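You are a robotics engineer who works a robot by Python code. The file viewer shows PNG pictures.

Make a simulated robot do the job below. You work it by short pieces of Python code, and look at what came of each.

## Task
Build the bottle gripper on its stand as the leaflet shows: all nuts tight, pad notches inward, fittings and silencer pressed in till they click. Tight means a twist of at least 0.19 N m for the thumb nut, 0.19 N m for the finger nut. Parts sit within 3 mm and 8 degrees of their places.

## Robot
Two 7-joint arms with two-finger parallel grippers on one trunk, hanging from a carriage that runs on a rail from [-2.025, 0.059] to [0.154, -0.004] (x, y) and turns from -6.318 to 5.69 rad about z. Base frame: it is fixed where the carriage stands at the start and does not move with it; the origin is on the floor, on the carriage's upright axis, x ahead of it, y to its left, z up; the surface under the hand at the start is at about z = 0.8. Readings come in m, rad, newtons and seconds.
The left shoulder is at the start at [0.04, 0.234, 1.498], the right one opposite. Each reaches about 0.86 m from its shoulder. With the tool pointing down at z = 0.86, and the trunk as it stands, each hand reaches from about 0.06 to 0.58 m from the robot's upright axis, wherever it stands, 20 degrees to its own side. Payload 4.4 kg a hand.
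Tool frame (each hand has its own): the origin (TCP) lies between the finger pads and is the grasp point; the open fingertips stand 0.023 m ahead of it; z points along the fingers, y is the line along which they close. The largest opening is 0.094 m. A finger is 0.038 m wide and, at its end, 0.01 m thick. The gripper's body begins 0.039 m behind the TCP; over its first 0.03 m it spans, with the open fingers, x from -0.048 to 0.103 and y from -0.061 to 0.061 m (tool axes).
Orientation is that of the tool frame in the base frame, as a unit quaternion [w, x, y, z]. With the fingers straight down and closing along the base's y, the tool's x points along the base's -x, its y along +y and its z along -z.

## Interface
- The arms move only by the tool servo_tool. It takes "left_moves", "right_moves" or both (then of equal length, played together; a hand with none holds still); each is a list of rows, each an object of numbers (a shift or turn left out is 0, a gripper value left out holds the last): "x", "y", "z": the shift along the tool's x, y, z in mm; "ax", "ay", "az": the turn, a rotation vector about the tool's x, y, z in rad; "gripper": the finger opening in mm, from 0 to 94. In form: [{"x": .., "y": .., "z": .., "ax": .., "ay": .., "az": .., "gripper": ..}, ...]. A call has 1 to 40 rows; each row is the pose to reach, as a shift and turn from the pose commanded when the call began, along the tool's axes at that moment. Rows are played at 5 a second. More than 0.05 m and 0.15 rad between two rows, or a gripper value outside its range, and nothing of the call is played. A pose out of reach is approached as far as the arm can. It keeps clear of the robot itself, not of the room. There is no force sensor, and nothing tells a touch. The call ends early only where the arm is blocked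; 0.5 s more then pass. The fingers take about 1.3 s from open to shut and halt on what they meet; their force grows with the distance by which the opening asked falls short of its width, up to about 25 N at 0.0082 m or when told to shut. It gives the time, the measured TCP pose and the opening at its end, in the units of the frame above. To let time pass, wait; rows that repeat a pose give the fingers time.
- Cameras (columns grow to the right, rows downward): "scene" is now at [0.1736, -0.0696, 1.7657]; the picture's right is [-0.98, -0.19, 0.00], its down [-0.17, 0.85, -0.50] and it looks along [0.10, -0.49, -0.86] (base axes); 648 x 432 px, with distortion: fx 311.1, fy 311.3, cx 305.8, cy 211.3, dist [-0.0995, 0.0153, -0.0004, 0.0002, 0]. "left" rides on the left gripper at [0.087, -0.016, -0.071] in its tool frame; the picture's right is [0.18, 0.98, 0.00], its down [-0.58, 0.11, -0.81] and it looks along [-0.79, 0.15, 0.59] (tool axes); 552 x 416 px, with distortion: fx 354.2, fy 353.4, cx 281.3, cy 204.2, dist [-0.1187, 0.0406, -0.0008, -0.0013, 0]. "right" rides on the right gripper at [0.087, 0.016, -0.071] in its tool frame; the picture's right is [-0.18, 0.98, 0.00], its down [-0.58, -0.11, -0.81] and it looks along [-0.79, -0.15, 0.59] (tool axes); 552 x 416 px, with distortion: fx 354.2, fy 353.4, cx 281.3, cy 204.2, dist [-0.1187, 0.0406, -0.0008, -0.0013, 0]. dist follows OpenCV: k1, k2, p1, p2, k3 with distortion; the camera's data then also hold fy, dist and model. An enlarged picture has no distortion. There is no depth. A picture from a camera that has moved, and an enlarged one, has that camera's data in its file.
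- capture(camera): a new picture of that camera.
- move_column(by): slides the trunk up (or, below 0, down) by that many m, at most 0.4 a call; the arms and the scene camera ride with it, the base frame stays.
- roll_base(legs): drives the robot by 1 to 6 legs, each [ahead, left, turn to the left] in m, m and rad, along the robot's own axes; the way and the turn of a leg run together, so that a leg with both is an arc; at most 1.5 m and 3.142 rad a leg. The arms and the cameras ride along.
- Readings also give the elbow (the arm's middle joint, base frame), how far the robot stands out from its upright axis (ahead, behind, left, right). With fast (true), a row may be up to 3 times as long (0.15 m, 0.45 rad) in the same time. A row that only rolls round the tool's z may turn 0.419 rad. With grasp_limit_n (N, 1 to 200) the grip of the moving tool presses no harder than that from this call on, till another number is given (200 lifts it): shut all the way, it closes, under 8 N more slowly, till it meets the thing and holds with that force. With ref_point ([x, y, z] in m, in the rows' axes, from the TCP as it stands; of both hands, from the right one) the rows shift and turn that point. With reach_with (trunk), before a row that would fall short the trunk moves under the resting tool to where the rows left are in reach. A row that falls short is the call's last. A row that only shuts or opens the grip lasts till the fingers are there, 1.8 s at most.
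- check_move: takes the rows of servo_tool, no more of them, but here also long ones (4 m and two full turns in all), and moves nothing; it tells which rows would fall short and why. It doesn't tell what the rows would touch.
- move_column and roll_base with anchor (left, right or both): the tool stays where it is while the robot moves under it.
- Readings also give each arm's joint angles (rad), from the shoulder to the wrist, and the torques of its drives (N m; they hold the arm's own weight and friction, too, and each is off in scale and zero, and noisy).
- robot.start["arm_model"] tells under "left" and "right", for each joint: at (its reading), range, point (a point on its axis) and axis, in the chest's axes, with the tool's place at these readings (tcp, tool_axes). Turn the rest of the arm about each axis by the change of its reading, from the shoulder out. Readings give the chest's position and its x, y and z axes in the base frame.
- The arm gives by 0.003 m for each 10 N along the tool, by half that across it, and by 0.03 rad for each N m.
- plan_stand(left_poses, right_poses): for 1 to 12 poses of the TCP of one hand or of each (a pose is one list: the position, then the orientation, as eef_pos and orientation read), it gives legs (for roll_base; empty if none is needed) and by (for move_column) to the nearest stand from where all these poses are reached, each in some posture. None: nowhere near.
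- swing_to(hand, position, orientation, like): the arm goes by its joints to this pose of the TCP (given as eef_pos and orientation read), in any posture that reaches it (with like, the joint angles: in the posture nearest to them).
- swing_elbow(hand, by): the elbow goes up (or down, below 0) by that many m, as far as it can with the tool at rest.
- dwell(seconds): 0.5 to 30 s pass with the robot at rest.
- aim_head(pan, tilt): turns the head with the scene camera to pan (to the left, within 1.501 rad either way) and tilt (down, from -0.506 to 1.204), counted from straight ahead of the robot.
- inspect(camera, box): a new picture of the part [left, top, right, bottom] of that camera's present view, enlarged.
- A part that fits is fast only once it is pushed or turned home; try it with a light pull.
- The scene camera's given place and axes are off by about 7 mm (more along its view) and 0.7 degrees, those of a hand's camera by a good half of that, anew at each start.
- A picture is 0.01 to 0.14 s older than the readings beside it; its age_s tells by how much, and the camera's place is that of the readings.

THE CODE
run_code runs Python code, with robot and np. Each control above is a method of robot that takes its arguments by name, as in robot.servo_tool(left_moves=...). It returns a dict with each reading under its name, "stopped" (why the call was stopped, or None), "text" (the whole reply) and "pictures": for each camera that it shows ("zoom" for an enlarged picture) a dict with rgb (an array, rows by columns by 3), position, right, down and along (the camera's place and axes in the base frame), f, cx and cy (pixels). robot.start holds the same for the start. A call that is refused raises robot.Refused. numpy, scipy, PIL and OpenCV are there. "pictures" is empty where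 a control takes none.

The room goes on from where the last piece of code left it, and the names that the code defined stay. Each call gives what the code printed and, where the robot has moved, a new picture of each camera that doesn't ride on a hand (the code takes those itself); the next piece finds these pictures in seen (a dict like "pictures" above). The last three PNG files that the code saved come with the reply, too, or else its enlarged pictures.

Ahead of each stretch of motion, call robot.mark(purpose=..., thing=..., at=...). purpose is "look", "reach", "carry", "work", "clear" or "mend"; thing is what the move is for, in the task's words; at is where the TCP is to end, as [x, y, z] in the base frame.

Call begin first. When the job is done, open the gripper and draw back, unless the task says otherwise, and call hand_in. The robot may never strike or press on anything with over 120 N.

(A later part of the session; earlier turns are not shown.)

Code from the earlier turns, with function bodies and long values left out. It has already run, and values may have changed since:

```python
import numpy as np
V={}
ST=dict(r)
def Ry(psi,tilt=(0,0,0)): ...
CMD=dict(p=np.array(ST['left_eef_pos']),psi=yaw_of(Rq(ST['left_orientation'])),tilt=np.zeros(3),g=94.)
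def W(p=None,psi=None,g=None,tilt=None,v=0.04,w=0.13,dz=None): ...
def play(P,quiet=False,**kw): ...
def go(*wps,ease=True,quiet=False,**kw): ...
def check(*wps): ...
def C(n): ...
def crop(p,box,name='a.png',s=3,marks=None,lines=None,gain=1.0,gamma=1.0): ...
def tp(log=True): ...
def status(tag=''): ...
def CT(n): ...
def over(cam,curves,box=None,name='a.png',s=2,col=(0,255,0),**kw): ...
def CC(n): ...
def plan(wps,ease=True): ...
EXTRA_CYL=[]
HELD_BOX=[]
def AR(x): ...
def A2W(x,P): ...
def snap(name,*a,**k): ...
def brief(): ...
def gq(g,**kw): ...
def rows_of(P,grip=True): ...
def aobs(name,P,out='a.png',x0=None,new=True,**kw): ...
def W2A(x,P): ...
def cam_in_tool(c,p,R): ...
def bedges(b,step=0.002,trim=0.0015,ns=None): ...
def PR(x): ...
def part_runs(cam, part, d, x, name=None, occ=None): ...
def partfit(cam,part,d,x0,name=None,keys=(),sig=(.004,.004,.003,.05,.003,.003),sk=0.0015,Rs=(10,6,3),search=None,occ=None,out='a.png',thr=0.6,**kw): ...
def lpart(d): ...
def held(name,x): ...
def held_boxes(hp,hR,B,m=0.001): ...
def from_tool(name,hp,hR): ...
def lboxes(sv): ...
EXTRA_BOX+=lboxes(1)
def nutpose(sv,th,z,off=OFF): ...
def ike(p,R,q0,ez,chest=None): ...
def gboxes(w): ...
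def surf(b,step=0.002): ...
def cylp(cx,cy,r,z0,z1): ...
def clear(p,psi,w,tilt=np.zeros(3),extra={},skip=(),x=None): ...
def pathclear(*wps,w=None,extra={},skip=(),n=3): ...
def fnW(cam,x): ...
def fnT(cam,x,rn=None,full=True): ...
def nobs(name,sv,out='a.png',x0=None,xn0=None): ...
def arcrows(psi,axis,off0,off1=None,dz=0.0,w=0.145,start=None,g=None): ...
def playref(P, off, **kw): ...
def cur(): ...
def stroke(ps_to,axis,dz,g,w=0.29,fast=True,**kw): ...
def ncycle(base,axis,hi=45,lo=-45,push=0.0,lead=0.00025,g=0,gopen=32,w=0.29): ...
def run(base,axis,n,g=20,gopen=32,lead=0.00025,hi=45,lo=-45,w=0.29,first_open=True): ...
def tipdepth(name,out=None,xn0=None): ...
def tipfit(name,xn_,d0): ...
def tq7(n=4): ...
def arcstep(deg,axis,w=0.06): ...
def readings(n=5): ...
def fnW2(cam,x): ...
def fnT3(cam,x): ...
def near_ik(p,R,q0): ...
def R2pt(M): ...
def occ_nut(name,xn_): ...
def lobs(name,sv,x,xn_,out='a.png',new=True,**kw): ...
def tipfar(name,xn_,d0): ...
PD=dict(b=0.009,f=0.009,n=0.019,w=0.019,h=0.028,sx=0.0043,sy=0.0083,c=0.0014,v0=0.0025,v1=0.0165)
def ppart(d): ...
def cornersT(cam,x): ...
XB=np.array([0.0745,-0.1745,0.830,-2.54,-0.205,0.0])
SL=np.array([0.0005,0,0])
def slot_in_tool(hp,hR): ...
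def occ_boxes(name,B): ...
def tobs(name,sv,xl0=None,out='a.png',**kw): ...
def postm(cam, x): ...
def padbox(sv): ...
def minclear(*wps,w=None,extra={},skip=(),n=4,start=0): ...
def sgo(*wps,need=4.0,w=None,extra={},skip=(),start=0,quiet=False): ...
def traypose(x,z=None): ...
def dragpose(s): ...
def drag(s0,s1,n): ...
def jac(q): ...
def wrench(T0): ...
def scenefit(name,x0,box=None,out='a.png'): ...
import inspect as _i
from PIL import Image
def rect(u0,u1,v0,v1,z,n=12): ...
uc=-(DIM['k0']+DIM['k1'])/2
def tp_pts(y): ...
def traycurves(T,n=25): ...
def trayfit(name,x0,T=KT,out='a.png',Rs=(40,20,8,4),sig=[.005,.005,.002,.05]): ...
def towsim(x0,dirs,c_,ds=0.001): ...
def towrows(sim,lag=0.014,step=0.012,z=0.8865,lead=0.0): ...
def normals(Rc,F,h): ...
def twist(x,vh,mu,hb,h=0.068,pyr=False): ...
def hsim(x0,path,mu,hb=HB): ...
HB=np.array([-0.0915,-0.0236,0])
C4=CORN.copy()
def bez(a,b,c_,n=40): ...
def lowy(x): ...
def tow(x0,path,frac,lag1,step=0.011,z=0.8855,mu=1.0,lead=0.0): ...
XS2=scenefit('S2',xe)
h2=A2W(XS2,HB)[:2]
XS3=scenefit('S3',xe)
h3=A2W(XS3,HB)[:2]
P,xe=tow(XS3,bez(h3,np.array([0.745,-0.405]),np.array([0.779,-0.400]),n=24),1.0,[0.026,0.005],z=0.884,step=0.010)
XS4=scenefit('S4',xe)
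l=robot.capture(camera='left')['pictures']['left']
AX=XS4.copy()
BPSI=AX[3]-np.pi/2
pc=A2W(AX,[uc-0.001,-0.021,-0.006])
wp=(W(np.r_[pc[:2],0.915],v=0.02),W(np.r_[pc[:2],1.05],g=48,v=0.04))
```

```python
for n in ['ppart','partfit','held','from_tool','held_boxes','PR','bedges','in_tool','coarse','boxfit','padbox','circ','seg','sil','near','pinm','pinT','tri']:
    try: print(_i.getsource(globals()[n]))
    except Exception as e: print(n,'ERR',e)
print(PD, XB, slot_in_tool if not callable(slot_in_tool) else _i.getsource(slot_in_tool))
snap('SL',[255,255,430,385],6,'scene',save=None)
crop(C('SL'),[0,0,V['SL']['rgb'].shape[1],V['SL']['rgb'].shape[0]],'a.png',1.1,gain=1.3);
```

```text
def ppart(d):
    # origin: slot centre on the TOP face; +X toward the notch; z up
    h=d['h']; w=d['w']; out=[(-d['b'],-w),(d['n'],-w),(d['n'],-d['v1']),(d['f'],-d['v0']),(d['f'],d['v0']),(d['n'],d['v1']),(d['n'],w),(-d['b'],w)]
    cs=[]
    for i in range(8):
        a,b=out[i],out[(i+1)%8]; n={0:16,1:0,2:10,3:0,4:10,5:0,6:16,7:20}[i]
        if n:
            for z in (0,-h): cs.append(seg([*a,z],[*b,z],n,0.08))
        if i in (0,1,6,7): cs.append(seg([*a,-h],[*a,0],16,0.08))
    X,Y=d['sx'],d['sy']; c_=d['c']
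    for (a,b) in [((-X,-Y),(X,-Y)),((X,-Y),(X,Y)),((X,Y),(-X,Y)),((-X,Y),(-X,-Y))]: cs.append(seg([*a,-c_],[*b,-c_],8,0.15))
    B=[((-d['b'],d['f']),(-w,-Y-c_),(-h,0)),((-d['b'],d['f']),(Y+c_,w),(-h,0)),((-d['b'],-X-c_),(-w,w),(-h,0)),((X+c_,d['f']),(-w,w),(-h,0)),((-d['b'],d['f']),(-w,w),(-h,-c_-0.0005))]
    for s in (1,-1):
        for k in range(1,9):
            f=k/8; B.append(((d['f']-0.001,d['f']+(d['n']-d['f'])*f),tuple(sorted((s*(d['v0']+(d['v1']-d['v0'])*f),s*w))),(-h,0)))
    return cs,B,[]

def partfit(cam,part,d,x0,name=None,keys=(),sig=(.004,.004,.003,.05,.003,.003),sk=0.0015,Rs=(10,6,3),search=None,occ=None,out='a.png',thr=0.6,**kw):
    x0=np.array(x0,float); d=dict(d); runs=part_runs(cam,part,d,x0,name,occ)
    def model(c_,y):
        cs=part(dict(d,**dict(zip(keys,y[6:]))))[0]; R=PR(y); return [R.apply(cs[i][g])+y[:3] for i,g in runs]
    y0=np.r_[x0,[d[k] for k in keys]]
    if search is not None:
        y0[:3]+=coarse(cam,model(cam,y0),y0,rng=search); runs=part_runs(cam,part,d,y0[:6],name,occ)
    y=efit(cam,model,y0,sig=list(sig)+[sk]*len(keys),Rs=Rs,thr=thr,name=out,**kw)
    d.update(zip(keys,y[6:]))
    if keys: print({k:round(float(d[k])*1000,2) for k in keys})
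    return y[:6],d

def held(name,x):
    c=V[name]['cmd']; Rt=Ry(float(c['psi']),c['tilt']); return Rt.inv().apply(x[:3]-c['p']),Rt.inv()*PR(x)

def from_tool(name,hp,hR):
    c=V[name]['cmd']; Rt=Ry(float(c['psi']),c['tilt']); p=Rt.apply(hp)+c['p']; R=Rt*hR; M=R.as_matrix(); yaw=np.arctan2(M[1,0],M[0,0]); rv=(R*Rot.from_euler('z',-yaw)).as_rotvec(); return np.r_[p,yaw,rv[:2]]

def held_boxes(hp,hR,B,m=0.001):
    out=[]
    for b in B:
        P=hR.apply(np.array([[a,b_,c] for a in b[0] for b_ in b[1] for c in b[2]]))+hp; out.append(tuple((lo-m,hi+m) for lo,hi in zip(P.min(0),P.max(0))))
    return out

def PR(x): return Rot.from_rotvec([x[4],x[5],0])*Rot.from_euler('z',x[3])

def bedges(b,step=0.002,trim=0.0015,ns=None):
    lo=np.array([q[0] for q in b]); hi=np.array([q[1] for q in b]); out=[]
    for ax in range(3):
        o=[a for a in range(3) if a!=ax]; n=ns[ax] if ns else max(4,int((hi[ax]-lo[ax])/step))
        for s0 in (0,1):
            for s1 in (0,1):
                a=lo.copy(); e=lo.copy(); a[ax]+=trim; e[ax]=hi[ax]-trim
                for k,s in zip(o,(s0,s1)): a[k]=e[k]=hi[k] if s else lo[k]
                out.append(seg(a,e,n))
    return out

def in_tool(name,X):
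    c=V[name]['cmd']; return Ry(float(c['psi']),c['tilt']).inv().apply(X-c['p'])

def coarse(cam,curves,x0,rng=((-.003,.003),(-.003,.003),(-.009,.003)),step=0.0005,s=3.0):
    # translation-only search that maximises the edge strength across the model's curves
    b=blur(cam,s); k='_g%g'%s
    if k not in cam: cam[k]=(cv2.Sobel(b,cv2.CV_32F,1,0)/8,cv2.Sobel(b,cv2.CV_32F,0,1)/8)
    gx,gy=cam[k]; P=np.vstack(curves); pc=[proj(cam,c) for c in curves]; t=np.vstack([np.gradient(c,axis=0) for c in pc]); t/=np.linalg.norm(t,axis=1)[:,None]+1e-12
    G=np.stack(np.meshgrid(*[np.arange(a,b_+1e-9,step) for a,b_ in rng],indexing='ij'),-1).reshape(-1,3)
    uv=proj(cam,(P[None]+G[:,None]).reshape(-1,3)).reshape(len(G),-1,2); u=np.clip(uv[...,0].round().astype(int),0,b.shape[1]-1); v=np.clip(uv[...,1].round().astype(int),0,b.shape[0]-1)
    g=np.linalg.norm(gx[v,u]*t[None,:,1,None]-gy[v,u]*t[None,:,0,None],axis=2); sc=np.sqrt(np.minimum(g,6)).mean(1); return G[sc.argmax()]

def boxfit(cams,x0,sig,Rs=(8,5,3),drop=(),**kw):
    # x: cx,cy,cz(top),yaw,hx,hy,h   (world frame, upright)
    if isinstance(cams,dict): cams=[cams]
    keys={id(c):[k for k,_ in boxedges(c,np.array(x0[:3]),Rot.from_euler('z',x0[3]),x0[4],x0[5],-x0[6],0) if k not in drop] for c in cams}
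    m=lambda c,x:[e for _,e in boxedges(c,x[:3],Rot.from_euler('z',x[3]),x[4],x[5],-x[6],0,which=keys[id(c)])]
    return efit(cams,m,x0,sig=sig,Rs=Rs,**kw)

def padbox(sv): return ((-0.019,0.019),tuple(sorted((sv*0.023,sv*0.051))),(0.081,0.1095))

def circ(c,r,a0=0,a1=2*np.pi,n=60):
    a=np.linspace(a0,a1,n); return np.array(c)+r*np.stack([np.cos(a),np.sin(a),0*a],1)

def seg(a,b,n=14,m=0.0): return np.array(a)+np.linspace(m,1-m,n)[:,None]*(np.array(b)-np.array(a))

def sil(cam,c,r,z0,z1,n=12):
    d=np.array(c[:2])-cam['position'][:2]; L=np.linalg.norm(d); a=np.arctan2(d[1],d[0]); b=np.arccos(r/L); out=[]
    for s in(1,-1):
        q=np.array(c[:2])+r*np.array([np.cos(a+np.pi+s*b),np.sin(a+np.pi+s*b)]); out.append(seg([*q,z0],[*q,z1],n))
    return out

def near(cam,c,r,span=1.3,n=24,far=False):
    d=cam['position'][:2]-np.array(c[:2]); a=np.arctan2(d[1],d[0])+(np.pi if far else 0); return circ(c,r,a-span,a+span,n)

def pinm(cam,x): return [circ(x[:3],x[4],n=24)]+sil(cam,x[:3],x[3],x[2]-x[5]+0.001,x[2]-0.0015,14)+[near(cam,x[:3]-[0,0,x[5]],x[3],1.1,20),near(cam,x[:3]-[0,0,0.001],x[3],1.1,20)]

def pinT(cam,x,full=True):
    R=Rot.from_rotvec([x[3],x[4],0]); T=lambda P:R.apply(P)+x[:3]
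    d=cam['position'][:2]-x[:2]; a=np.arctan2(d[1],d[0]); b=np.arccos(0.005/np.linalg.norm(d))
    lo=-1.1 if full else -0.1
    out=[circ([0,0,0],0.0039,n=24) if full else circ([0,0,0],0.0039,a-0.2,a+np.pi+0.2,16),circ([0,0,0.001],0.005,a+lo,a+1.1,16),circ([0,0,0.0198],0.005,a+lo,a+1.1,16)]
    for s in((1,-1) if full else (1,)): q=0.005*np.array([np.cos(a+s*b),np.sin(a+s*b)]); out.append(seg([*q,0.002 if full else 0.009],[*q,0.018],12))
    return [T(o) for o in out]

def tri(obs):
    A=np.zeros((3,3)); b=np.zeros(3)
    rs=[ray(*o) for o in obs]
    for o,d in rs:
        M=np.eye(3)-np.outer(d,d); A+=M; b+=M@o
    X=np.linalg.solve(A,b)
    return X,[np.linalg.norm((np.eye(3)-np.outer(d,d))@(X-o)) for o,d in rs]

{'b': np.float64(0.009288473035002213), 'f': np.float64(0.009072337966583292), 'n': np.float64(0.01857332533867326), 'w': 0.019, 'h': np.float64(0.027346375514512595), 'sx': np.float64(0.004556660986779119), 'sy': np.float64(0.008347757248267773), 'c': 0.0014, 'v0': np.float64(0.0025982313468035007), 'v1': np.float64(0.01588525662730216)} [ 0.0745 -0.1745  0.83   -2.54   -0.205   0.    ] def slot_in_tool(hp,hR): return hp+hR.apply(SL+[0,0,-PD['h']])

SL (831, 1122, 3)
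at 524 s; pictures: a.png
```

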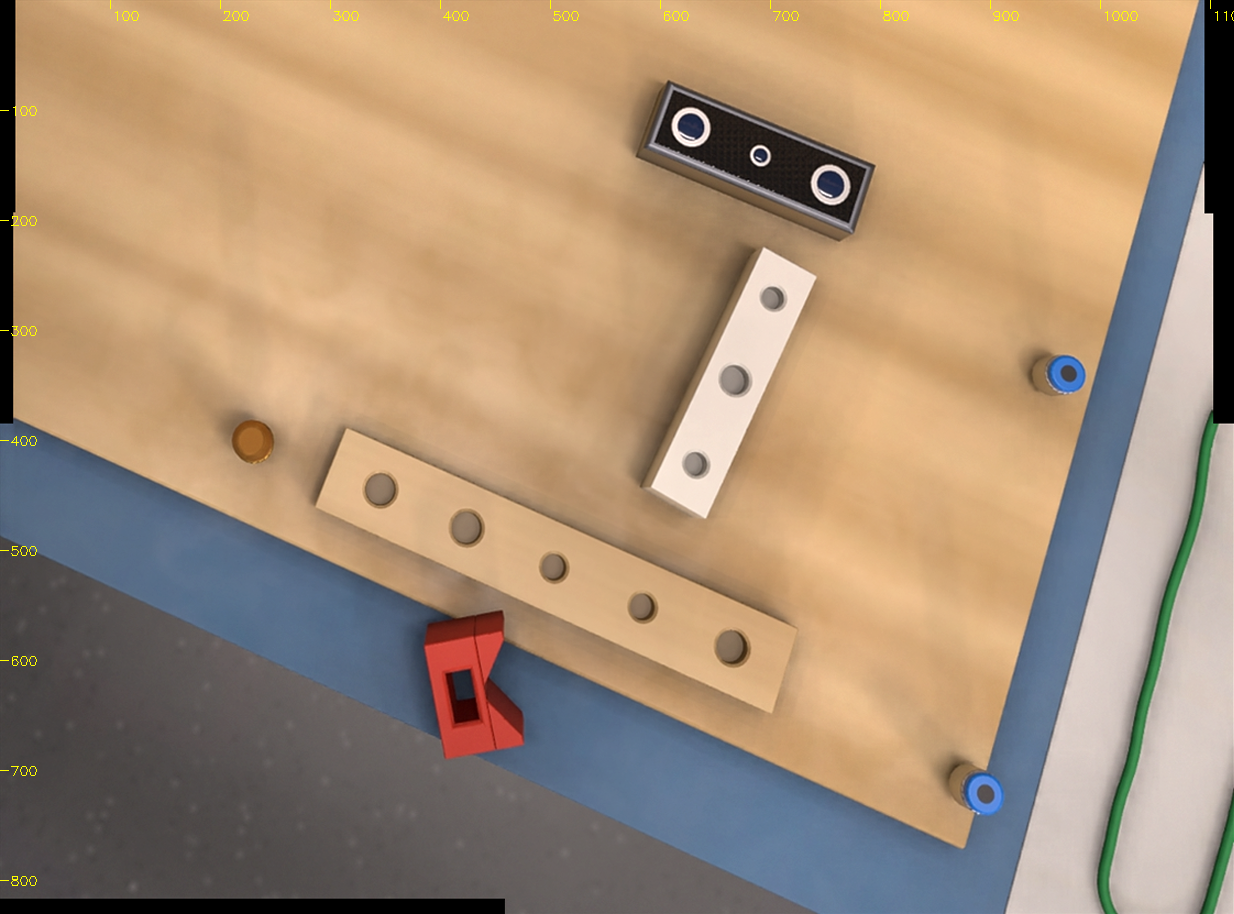

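```python
c=C('SL')
xb,_=partfit(c,ppart,PD,XB,sig=(.004,.004,.0008,.08,.04,.04),Rs=(6,4,2),search=((-.006,.006),(-.004,.004),(0,0)),out='a.png',gain=1.3)
print(xb)
print(SL)
print([k for k in V.keys()][-40:])
```

```text
fit [ 0.0742 -0.1739  0.83   -2.5964 -0.22    0.0042] sd [0.06 0.06 0.26 2.97 3.96 4.62] {'inl': 174, 'n': 178, 'med': 0.19414074557281855}
[ 0.0742 -0.1739  0.83   -2.5964 -0.22    0.0042]
[0.0005 0.     0.    ]
['T3', 'T4', 'T5', 'T6', 'T7', 'T8', 'T9', 'T10', 'T11', 'T12', 'U1', 'U2', 'U3', 'U4', 'U5', 'U6', 'U7', 'U8', 'U9', 'U10', 'U11', 'U12', 'U13', 'SI', 'W1', 'W2', 'W3', 'W4', 'W5', 'W6', 'Y1', 'SJ', 'Y2', 'Y3', 'SK', 'Y4', 'Y5', 'SL', 'Z0', 'Z1']
at 524 s; pictures: a.png
```

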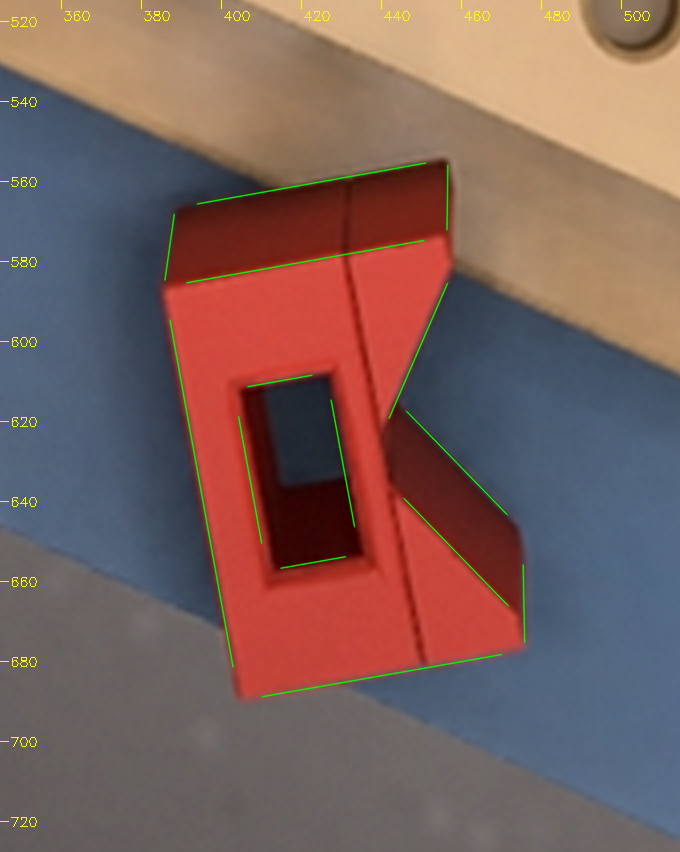

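```python
XB=xb.copy()
Bc=PR(XB).apply(np.array([[a,b,-PD['h']] for a in(-PD['b'],PD['n']) for b in(-.019,.019)]))+XB[:3]; print(Bc.round(4))
psB=XB[3]+np.pi; tiB=np.array([XB[4],XB[5],0]); nB=PR(XB).apply([0,0,1])
gB=XB[:3]+PR(XB).apply([0.002,0,0])+0.008*nB
tipc=Ry(psB,tiB).apply(np.array([[a,b,0.0225] for a in(-.019,.019) for b in(-.035,-.024,.024,.035)]))+gB; print(tipc.round(4))
pre=gB+0.04*nB
wp=(W(np.r_[pc[:2],0.915],v=0.02),W(np.r_[pc[:2],1.052],g=48,v=0.04),W([0.56,-0.33,1.052],v=0.045,psi=BPSI-0.15),W(pre+[0.03,-0.01,0.06],psB,tilt=tiB,v=0.045),W(pre,v=0.025))
print(minclear(*wp,start=2)); check(*wp)
```

```text
[[ 0.0721 -0.1593  0.7988]
 [ 0.0918 -0.191   0.8058]
 [ 0.0483 -0.1734  0.802 ]
 [ 0.068  -0.2051  0.809 ]]
[[ 0.038  -0.1585  0.8119]
 [ 0.0437 -0.1676  0.8139]
 [ 0.0686 -0.2077  0.8228]
 [ 0.0743 -0.2169  0.8248]
 [ 0.0705 -0.1392  0.8074]
 [ 0.0762 -0.1484  0.8095]
 [ 0.1011 -0.1885  0.8183]
 [ 0.1068 -0.1977  0.8203]]
((np.float64(18.7), 'tip-1', 'tnut-1'), 2, [0.778, -0.403, 0.931])
25 left hand would fall short: row 14, 15, 16, 17, 18, 19, 20, 21 (row 14: joint 4 at its end (1 is at the shoulder); short by 0.023 m and 0.017 rad; another posture of the arm reaches the last pose; with reach_with the robot looks for a place from which the rows are in reach)
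at 524 s; pictures: scene
```

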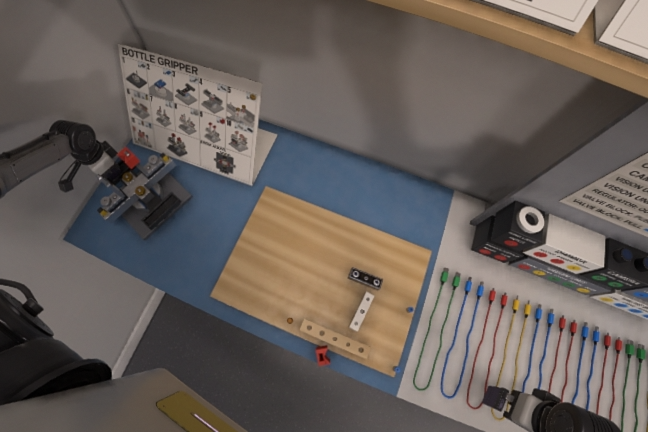

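```python
wp=(W(np.r_[pc[:2],0.915],v=0.02),W(np.r_[pc[:2],1.052],g=48,v=0.04),W([0.56,-0.385,1.052],v=0.045,psi=BPSI-0.15),W([0.30,-0.33,0.935],psB+0.15,v=0.045),W([0.13,-0.235,0.90],psB,tilt=tiB,v=0.045),W(pre+0.01*nB,v=0.03),W(pre,v=0.02))
print(minclear(*wp,start=2)); check(*wp)
```

```text
((np.float64(18.7), 'tip-1', 'tnut-1'), 2, [0.778, -0.403, 0.929])
26 every row is in reach
at 524 s; pictures: scene
```

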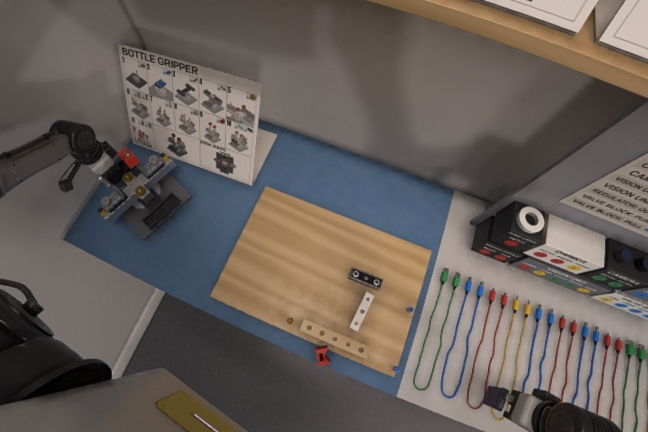

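```python
robot.mark(purpose='reach',thing='pad',at=gB.tolist())
sgo(*wp,need=10,start=2)
XS5=scenefit('S5',AX,out='b.png')
snap('B1',save=None)
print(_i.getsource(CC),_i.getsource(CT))
xb,_=partfit(CC('B1'),ppart,PD,XB,name='B1',sig=(.004,.004,.004,.08,.04,.04),Rs=(14,8,4,3),search=((-.005,.005),(-.005,.005),(-.002,.005)),out='a.png',gain=1.3)
print(xb,held('B1',xb)[0],np.degrees(held('B1',xb)[1].as_euler('zyx')))
```

```text
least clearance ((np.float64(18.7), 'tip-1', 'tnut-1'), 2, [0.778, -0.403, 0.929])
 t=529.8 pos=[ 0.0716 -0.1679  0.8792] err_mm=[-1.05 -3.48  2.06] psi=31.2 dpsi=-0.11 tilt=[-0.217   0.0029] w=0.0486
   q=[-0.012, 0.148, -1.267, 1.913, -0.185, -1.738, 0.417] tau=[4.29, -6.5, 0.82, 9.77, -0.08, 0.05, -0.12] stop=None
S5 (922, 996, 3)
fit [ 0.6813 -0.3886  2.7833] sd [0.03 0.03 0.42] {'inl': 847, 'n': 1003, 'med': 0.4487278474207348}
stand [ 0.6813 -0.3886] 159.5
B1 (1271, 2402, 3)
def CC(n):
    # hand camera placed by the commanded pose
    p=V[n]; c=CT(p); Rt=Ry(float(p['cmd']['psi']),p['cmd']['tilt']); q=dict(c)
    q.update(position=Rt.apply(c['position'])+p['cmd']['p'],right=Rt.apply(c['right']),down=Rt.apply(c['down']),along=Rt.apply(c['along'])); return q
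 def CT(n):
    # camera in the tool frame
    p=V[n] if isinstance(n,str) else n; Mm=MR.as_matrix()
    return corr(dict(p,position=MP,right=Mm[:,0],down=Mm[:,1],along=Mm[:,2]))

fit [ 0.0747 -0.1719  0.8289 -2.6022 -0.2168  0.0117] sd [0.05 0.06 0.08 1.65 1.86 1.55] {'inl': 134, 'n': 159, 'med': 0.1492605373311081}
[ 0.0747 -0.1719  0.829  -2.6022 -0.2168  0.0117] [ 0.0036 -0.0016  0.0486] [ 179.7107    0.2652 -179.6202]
at 530 s; pictures: scene, b.png, a.png
```

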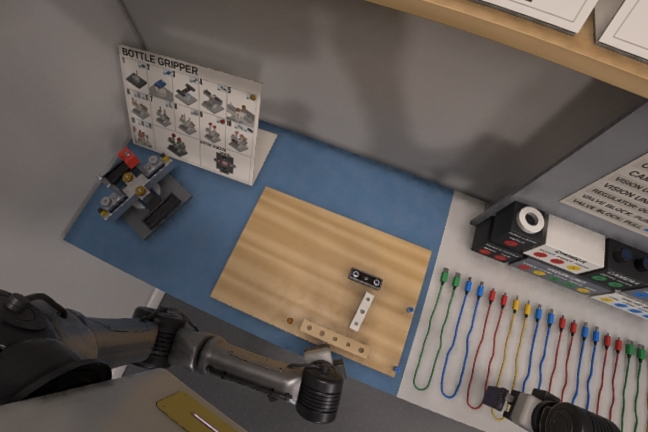

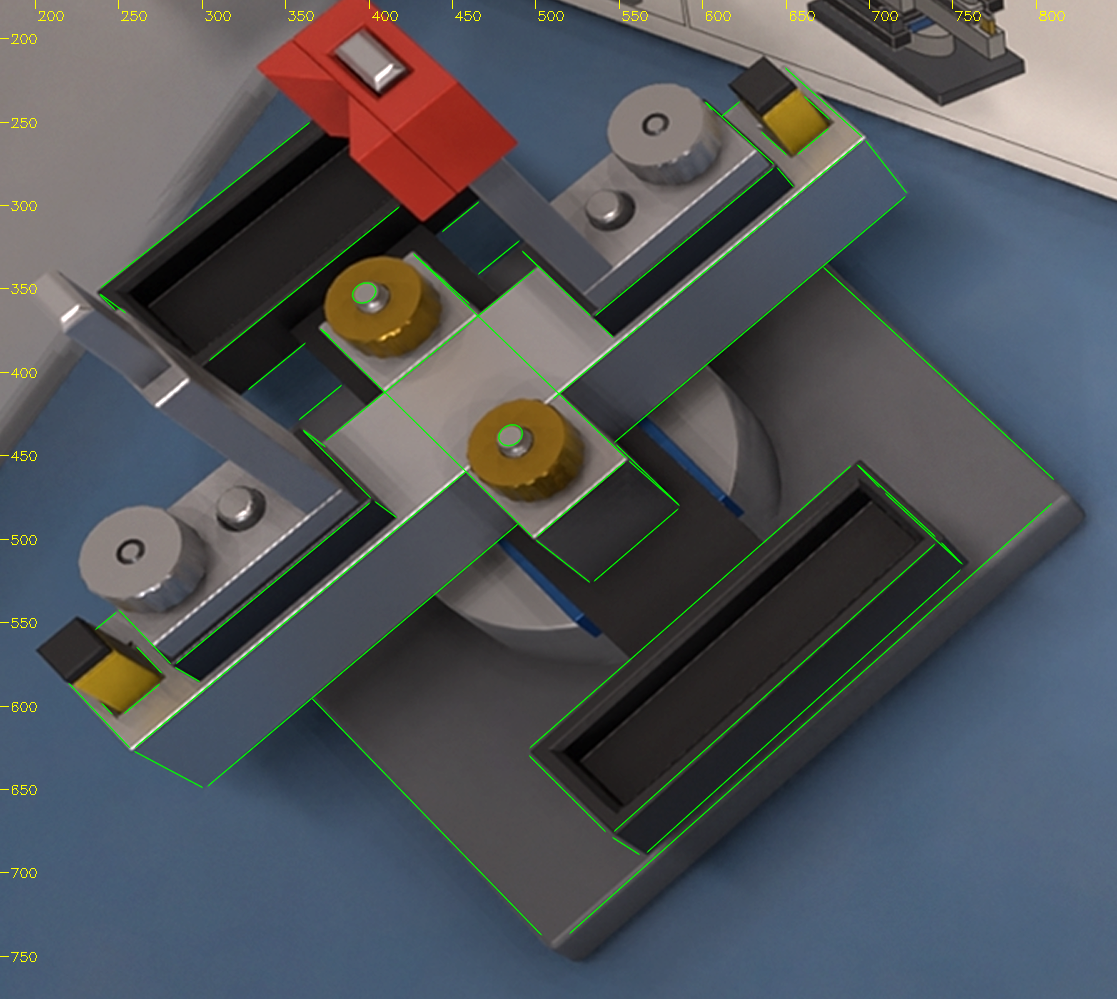

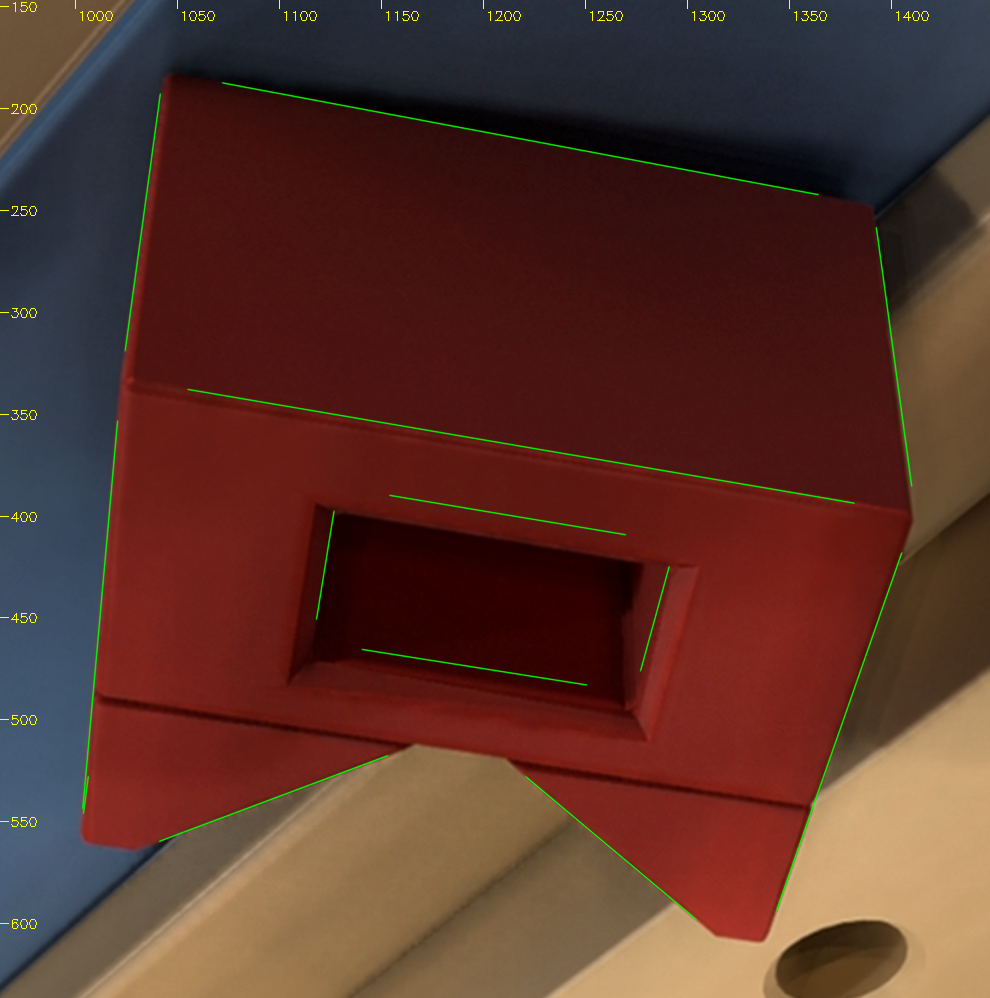

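```python
AX=XS5.copy(); BPSI=AX[3]-np.pi/2; eu=AR(AX).apply([1,0,0]); ev=AR(AX).apply([0,1,0])
def tl(d): return CMD['p']+Ry(CMD['psi'],CMD['tilt']).apply(np.array(d)/1000)
go(W(tl([1.4,-1.3,32]),v=0.016))
snap('B2',save=None)
xb,_=partfit(CC('B2'),ppart,PD,xb,name='B2',sig=(.004,.004,.004,.05,.02,.02),Rs=(14,8,4,3),search=((-.004,.004),(-.004,.004),(-.003,.003)),out='a.png',gain=1.3)
print(xb,held('B2',xb)[0],np.degrees(held('B2',xb)[1].as_euler('zyx')))
crop('B2',[500,0,2100,1271],'b.png',0.7,gain=1.3);
```

```text
t=530.7 pos=[ 0.0731 -0.1728  0.8468] err_mm=[ 0.06 -3.24  1.33] psi=31.2 dpsi=-0.02 tilt=[-0.2161  0.0012] w=0.0486
   q=[-0.012, 0.155, -1.257, 1.822, -0.18, -1.641, 0.426] tau=[3.69, -7.01, 0.66, 9.44, -0.17, 0.09, -0.06] stop=None
B2 (1271, 2402, 3)
fit [ 0.0732 -0.1724  0.8291 -2.6027 -0.2086  0.0025] sd [0.05 0.05 0.05 1.56 1.48 1.34] {'inl': 143, 'n': 164, 'med': 0.20691025102827496}
[ 0.0732 -0.1724  0.8291 -2.6027 -0.2086  0.0025] [ 0.0007 -0.0006  0.0166] [ 179.6322   -0.4272 -179.4904]
at 531 s; pictures: scene, a.png, b.png
```

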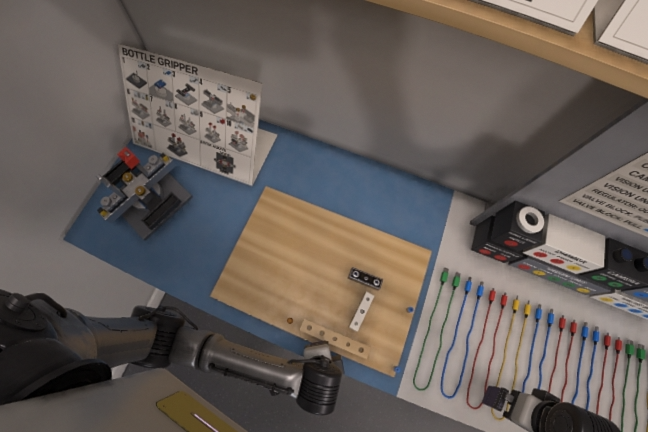

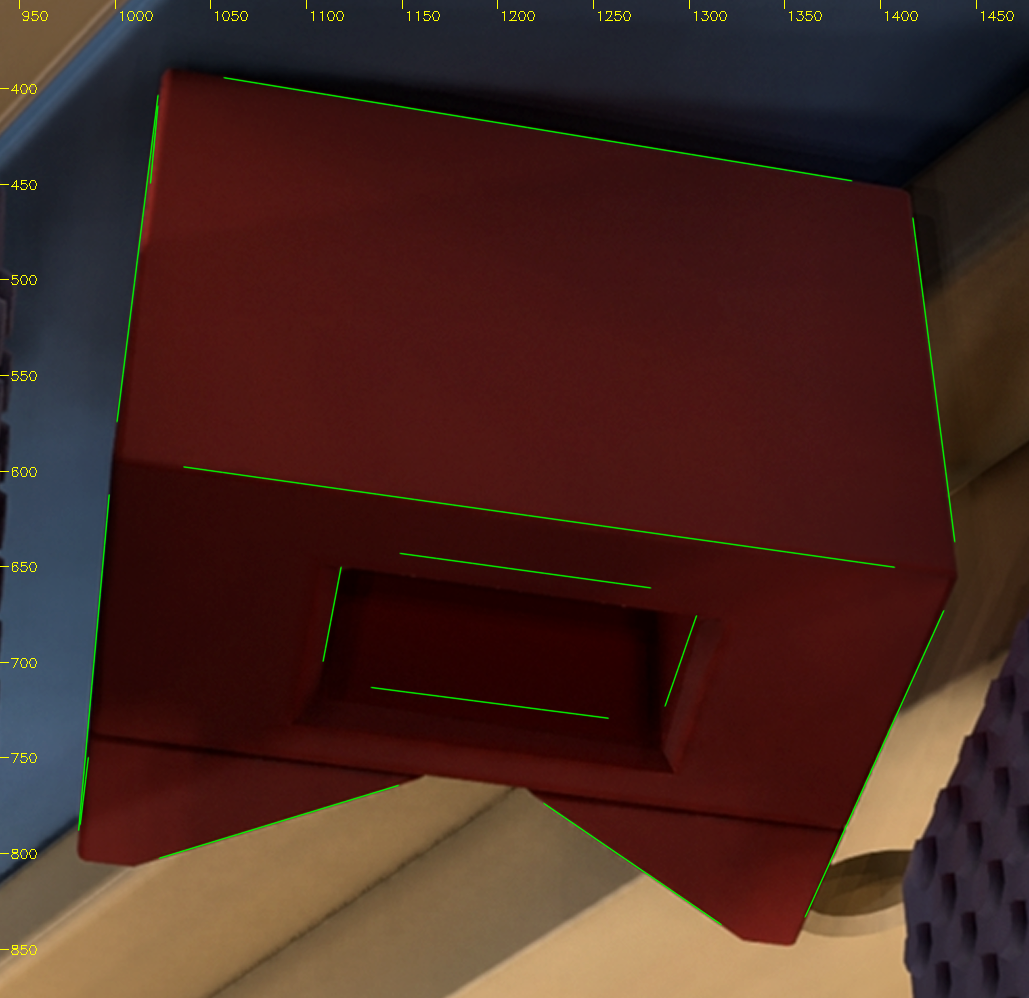

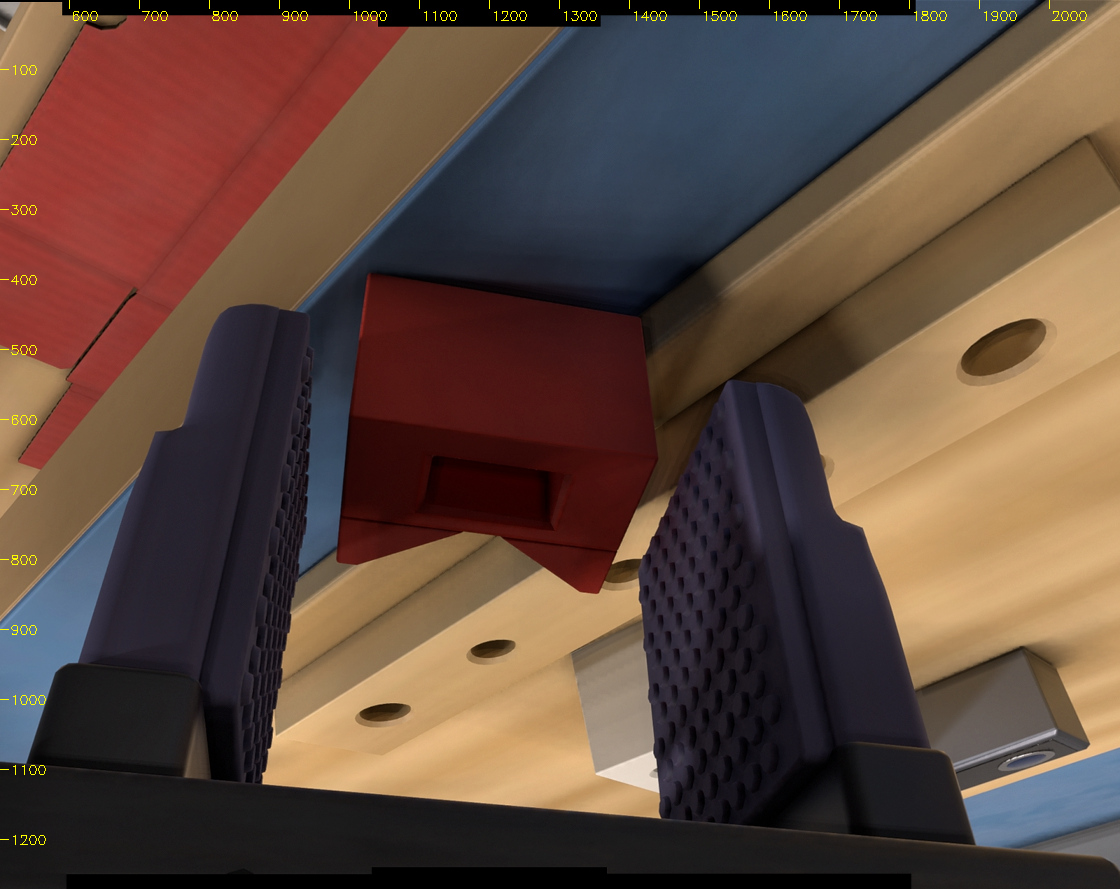

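```python
go(W(tl([-0.5,-0.6,8.3]),v=0.008))
gq(0); status()
snap('B3',save=None)
x0=from_tool('B3',np.array([0.001,0,0.0083]),held('B2',xb)[1])
xb3,_=partfit(CC('B3'),ppart,PD,x0,name='B3',sig=(.004,.002,.004,.03,.03,.03),Rs=(10,6,4,3),search=((-.002,.002),(-.002,.002),(-.002,.002)),out='a.png',gain=1.6)
hp,hR=held('B3',xb3); print(hp,np.degrees(hR.as_euler('zyx')))
```

```text
t=531.5 pos=[ 0.0716 -0.1738  0.8388] err_mm=[-0.64 -2.58  1.46] psi=31.2 dpsi=-0.03 tilt=[-0.2152  0.0035] w=0.0486
   q=[-0.01, 0.154, -1.255, 1.794, -0.178, -1.614, 0.428] tau=[3.94, -8.02, 0.27, 9.07, -0.19, 0.11, -0.05] stop=None
 t=532.5 pos=[ 0.0713 -0.1742  0.8389] err_mm=[-0.97 -3.06  1.63] psi=31.2 dpsi=-0.41 tilt=[-0.2153  0.0058] w=0.0378
   q=[-0.009, 0.155, -1.257, 1.794, -0.176, -1.613, 0.422] tau=[4.25, -5.95, 0.75, 9.39, -0.15, 0.02, -0.08] stop=None
B3 (1271, 2402, 3)
fit [ 0.0735 -0.1721  0.8295 -2.6027 -0.2028  0.0009] sd [0.07 0.08 0.08 2.82 2.36 1.72] {'inl': 80, 'n': 97, 'med': 0.15065993974329875}
[ 0.0015 -0.      0.0079] [ 179.6254   -0.6726 -179.2527]
at 533 s; pictures: scene, a.png
```

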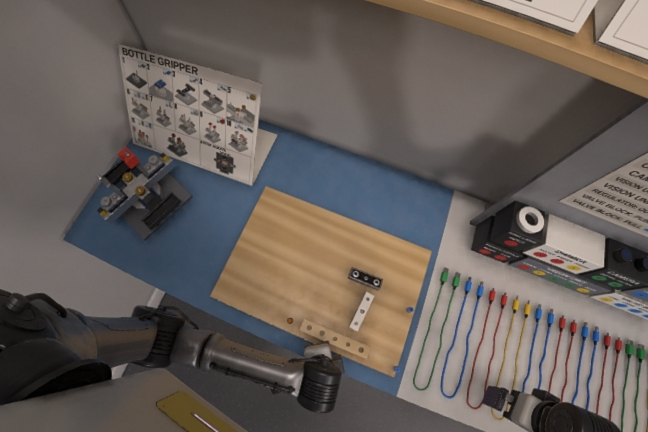

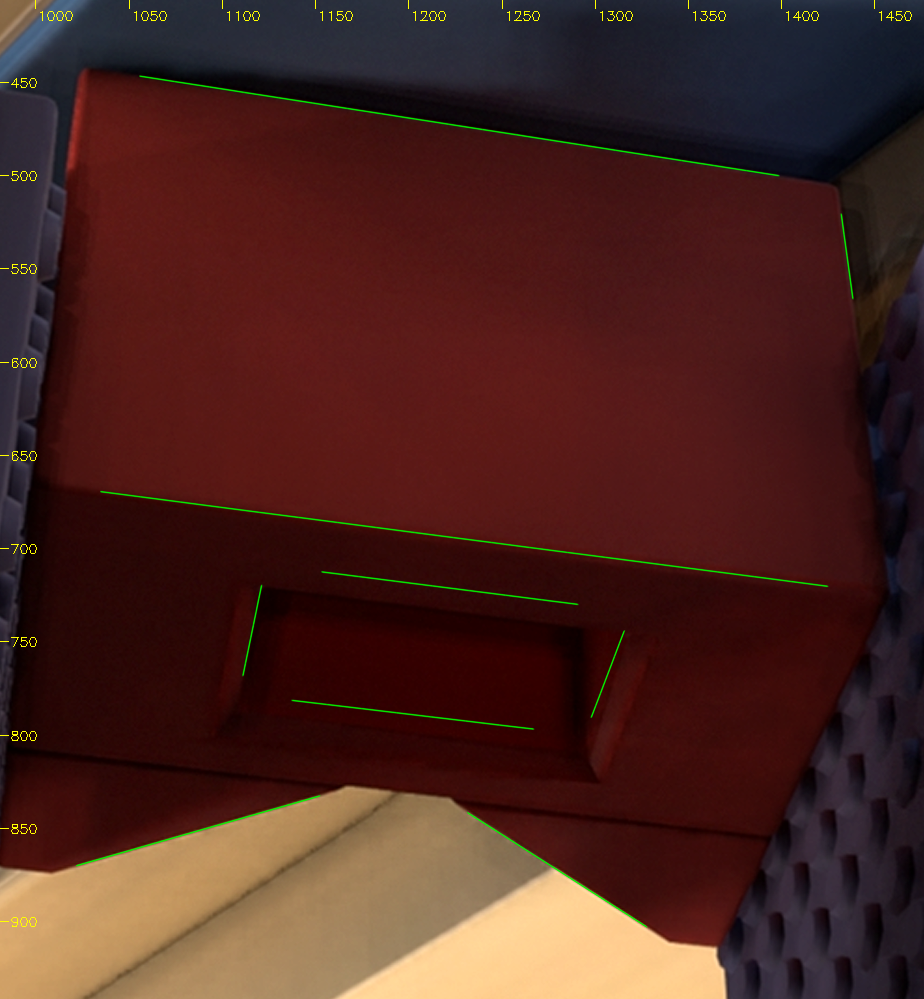

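```python
TN=np.array([0,-0.0415,0.111])
HELD_BOX[:]=held_boxes(hp,hR,[((-PD['b'],PD['n']),(-.019,.019),(-PD['h'],0))])
sl=slot_in_tool(hp,hR); print(sl)
tgt=A2W(AX,TN)-Ry(BPSI).apply(sl)
robot.mark(purpose='carry',thing='pad',at=(tgt-[0,0,0.030]).tolist())
wp=(W(CMD['p']+0.035*nB,v=0.02),W([0.13,-0.235,0.905],v=0.04),W([0.30,-0.33,0.95],psB+0.2,tilt=np.zeros(3),v=0.045),W([0.54,-0.345,1.062],BPSI-0.1,v=0.045),W(tgt+[-0.02,0,0.022],BPSI,v=0.04),W(tgt+[0,0,0.012],v=0.015))
check(*wp)
sgo(*wp,need=8,w=0.038,extra={'held':HELD_BOX[0]})
snap('B4',save=None)
xb4,_=partfit(CC('B4'),ppart,PD,from_tool('B4',hp,hR),name='B4',sig=(.002,.002,.002,.03,.03,.03),Rs=(8,5,3),out='b.png',gain=1.3)
hp,hR=held('B4',xb4); print(hp,np.degrees(hR.as_euler('zyx'))); sl=slot_in_tool(hp,hR); print('slot',sl*1000)
s,x=aobs('B4',TN,out='a.png',new=False)
print(EXTRA_BOX,EXTRA_CYL)
```

```text
[ 0.0013 -0.0004  0.0352]
21 every row is in reach
least clearance ((np.float64(10.5), 'held', 'tenon-1'), 20, [0.696, -0.351, 1.052])
 t=537.1 pos=[ 0.6962 -0.35    1.052 ] err_mm=[ 0.45  1.03 -0.04] psi=69.5 dpsi=0.18 tilt=[0.0002 0.0041] w=0.0378
   q=[-0.853, 0.974, 0.761, 1.939, 1.159, -1.543, -0.223] tau=[0.08, 17.52, 10.44, 3.51, 0.11, -0.09, -0.12] stop=None
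B4 (1271, 2402, 3)
fit [ 0.6962 -0.3498  1.044  -1.9359  0.0151  0.0095] sd [0.03 0.09 0.09 2.7  1.52 2.5 ] {'inl': 78, 'n': 97, 'med': 0.1458270143579509}
[ 0.0013 -0.      0.008 ] [ 179.6088   -0.6174 -179.1874]
slot [ 1.1345 -0.4079 35.3731]
fit [ 0.68   -0.3889  0.8953  2.7814 -0.0032  0.0018] sd [0.03 0.04 0.07 0.49 0.71 0.56] {'inl': 257, 'n': 373, 'med': 0.8639132381981586}
B4 target in tool [ 0.94 -1.36 45.86] asm yaw - tool yaw -0.11 z lag mm -1.5
[((np.float64(0.07616364500114814), np.float64(0.10926364500114814)), (np.float64(-0.05407928900242102), np.float64(0.05255178163564506)), (np.float64(-0.03787023789202194), np.float64(-0.020114703574100824))), ((np.float64(-0.11483358368565019), np.float64(-0.07576424917981749)), (np.float64(-0.04797743329605874), np.float64(0.046449925929282786)), (np.float64(-0.03787023789202194), np.float64(-0.020114703574100824))), ((-0.076, 0.076), (-0.022, 0.022), (-0.0375, -0.03)), ((-0.045, 0.045), (-0.025, 0.025), (-0.05, -0.0375)), ((-0.006, 0.006), (0.1, 0.112), (0, 0.021)), ((-0.006, 0.006), (-0.112, -0.1), (0, 0.021)), ((-0.014, 0.014), (-0.092, -0.036), (0.012, 0.019)), ((-0.014, 0.014), (-0.046, -0.036), (0.019, 0.081)), ((-0.008, 0.008), (-0.045, -0.037), (0.081, 0.111)), ((-0.014, 0.014), (0.036, 0.092), (0.012, 0.019)), ((-0.014, 0.014), (0.036, 0.046), (0.019, 0.081)), ((-0.008, 0.008), (0.037, 0.045), (0.081, 0.111)), ((-0.019, 0.019), (0.023, 0.051), (0.081, 0.1095))] [((-0.03, 0), 0.0128, (0, 0.0145)), ((0.03, 0), 0.0128, (0, 0.0145)), ((0, 0), 0.045, (-0.08, -0.0495)), ((0, 0.056), 0.005, (0.012, 0.0225)), ((0, -0.056), 0.005, (0.012, 0.0225)), ((0, 0.079), 0.0128, (0.019, 0.0342)), ((0, -0.079), 0.0128, (0.019, 0.0342))]
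at 537 s; pictures: scene, b.png, a.png
```

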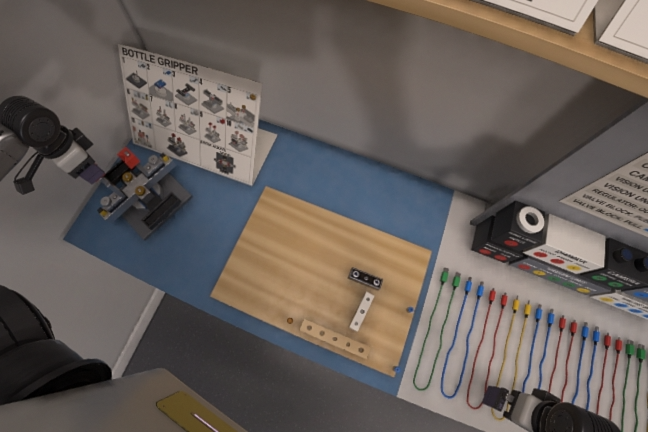

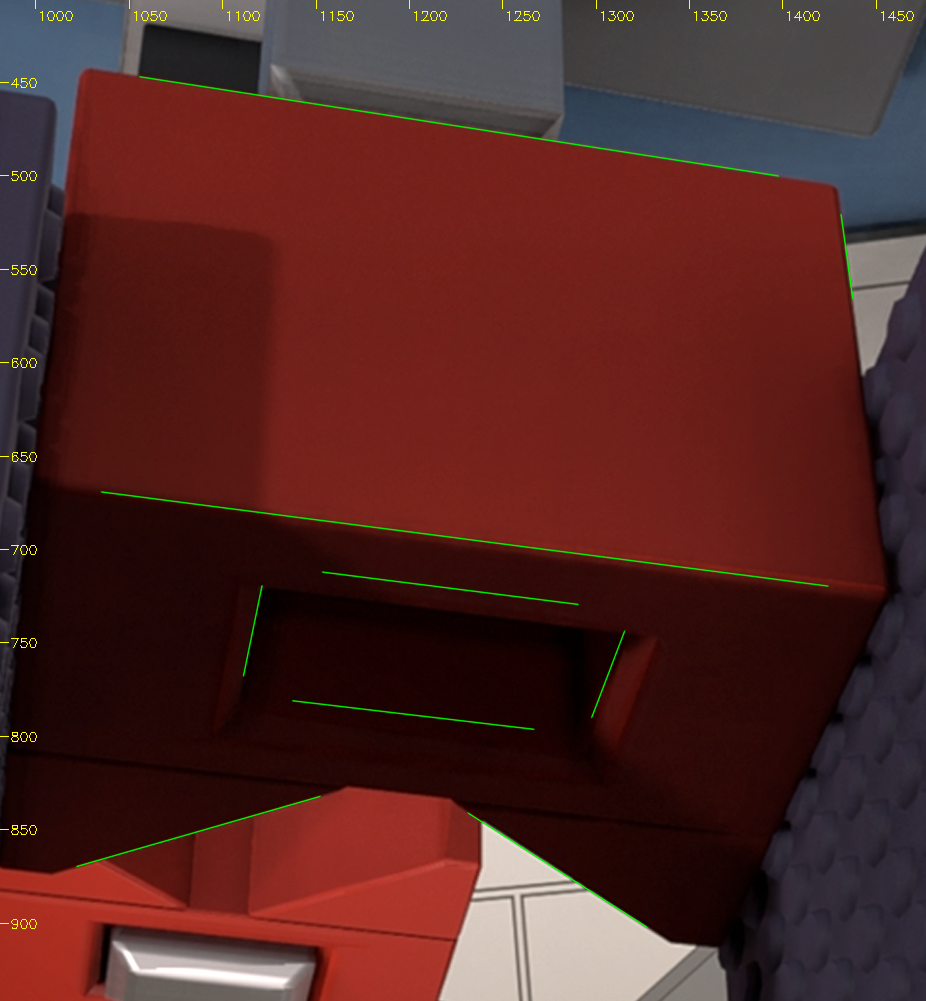

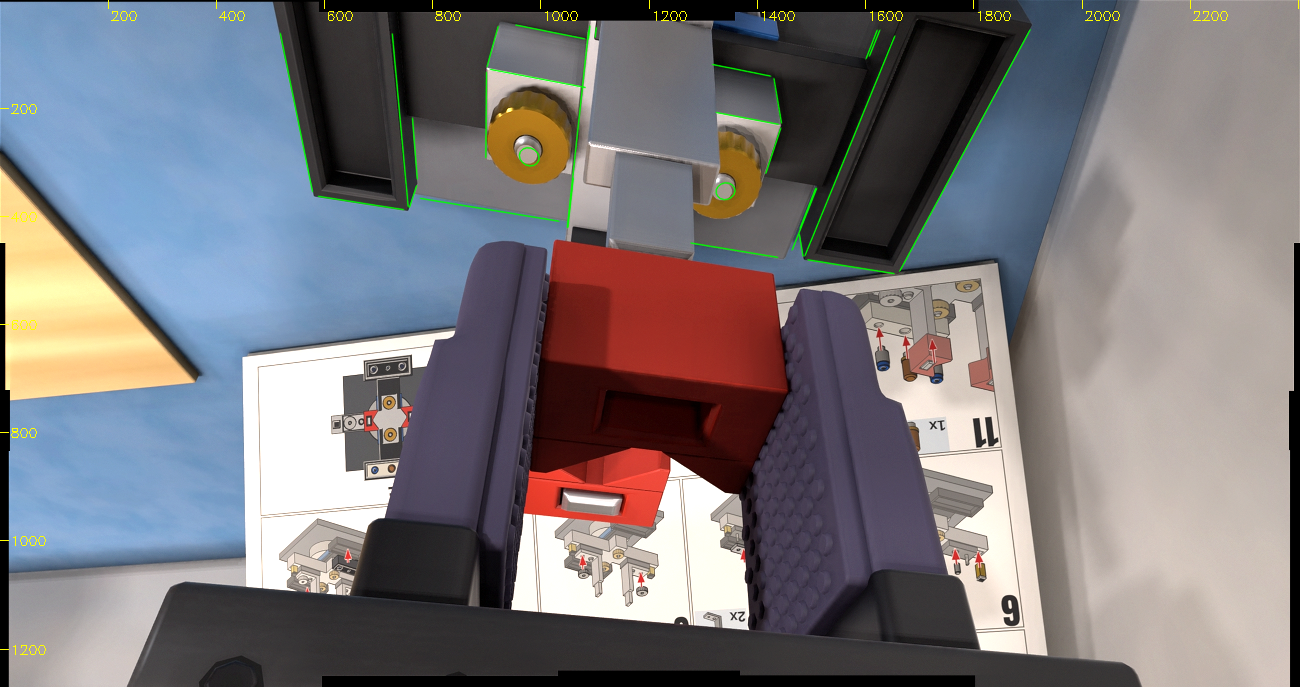

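```python
c=CC('B4')
tb=bedges(((-0.008,0.008),(-0.0455,-0.0375),(0.081,0.1095)))+bedges(((-0.014,0.014),(-0.0465,-0.0365),(0.019,0.081)))
over(c,[A2W(x,e) for e in tb],box=[1030,150,1400,520],s=2.7,name='a.png',gain=1.5)
crop(c,[1030,150,1400,520],'b.png',2.7,gain=1.5);
```

```text
at 537 s; pictures: a.png, b.png
```

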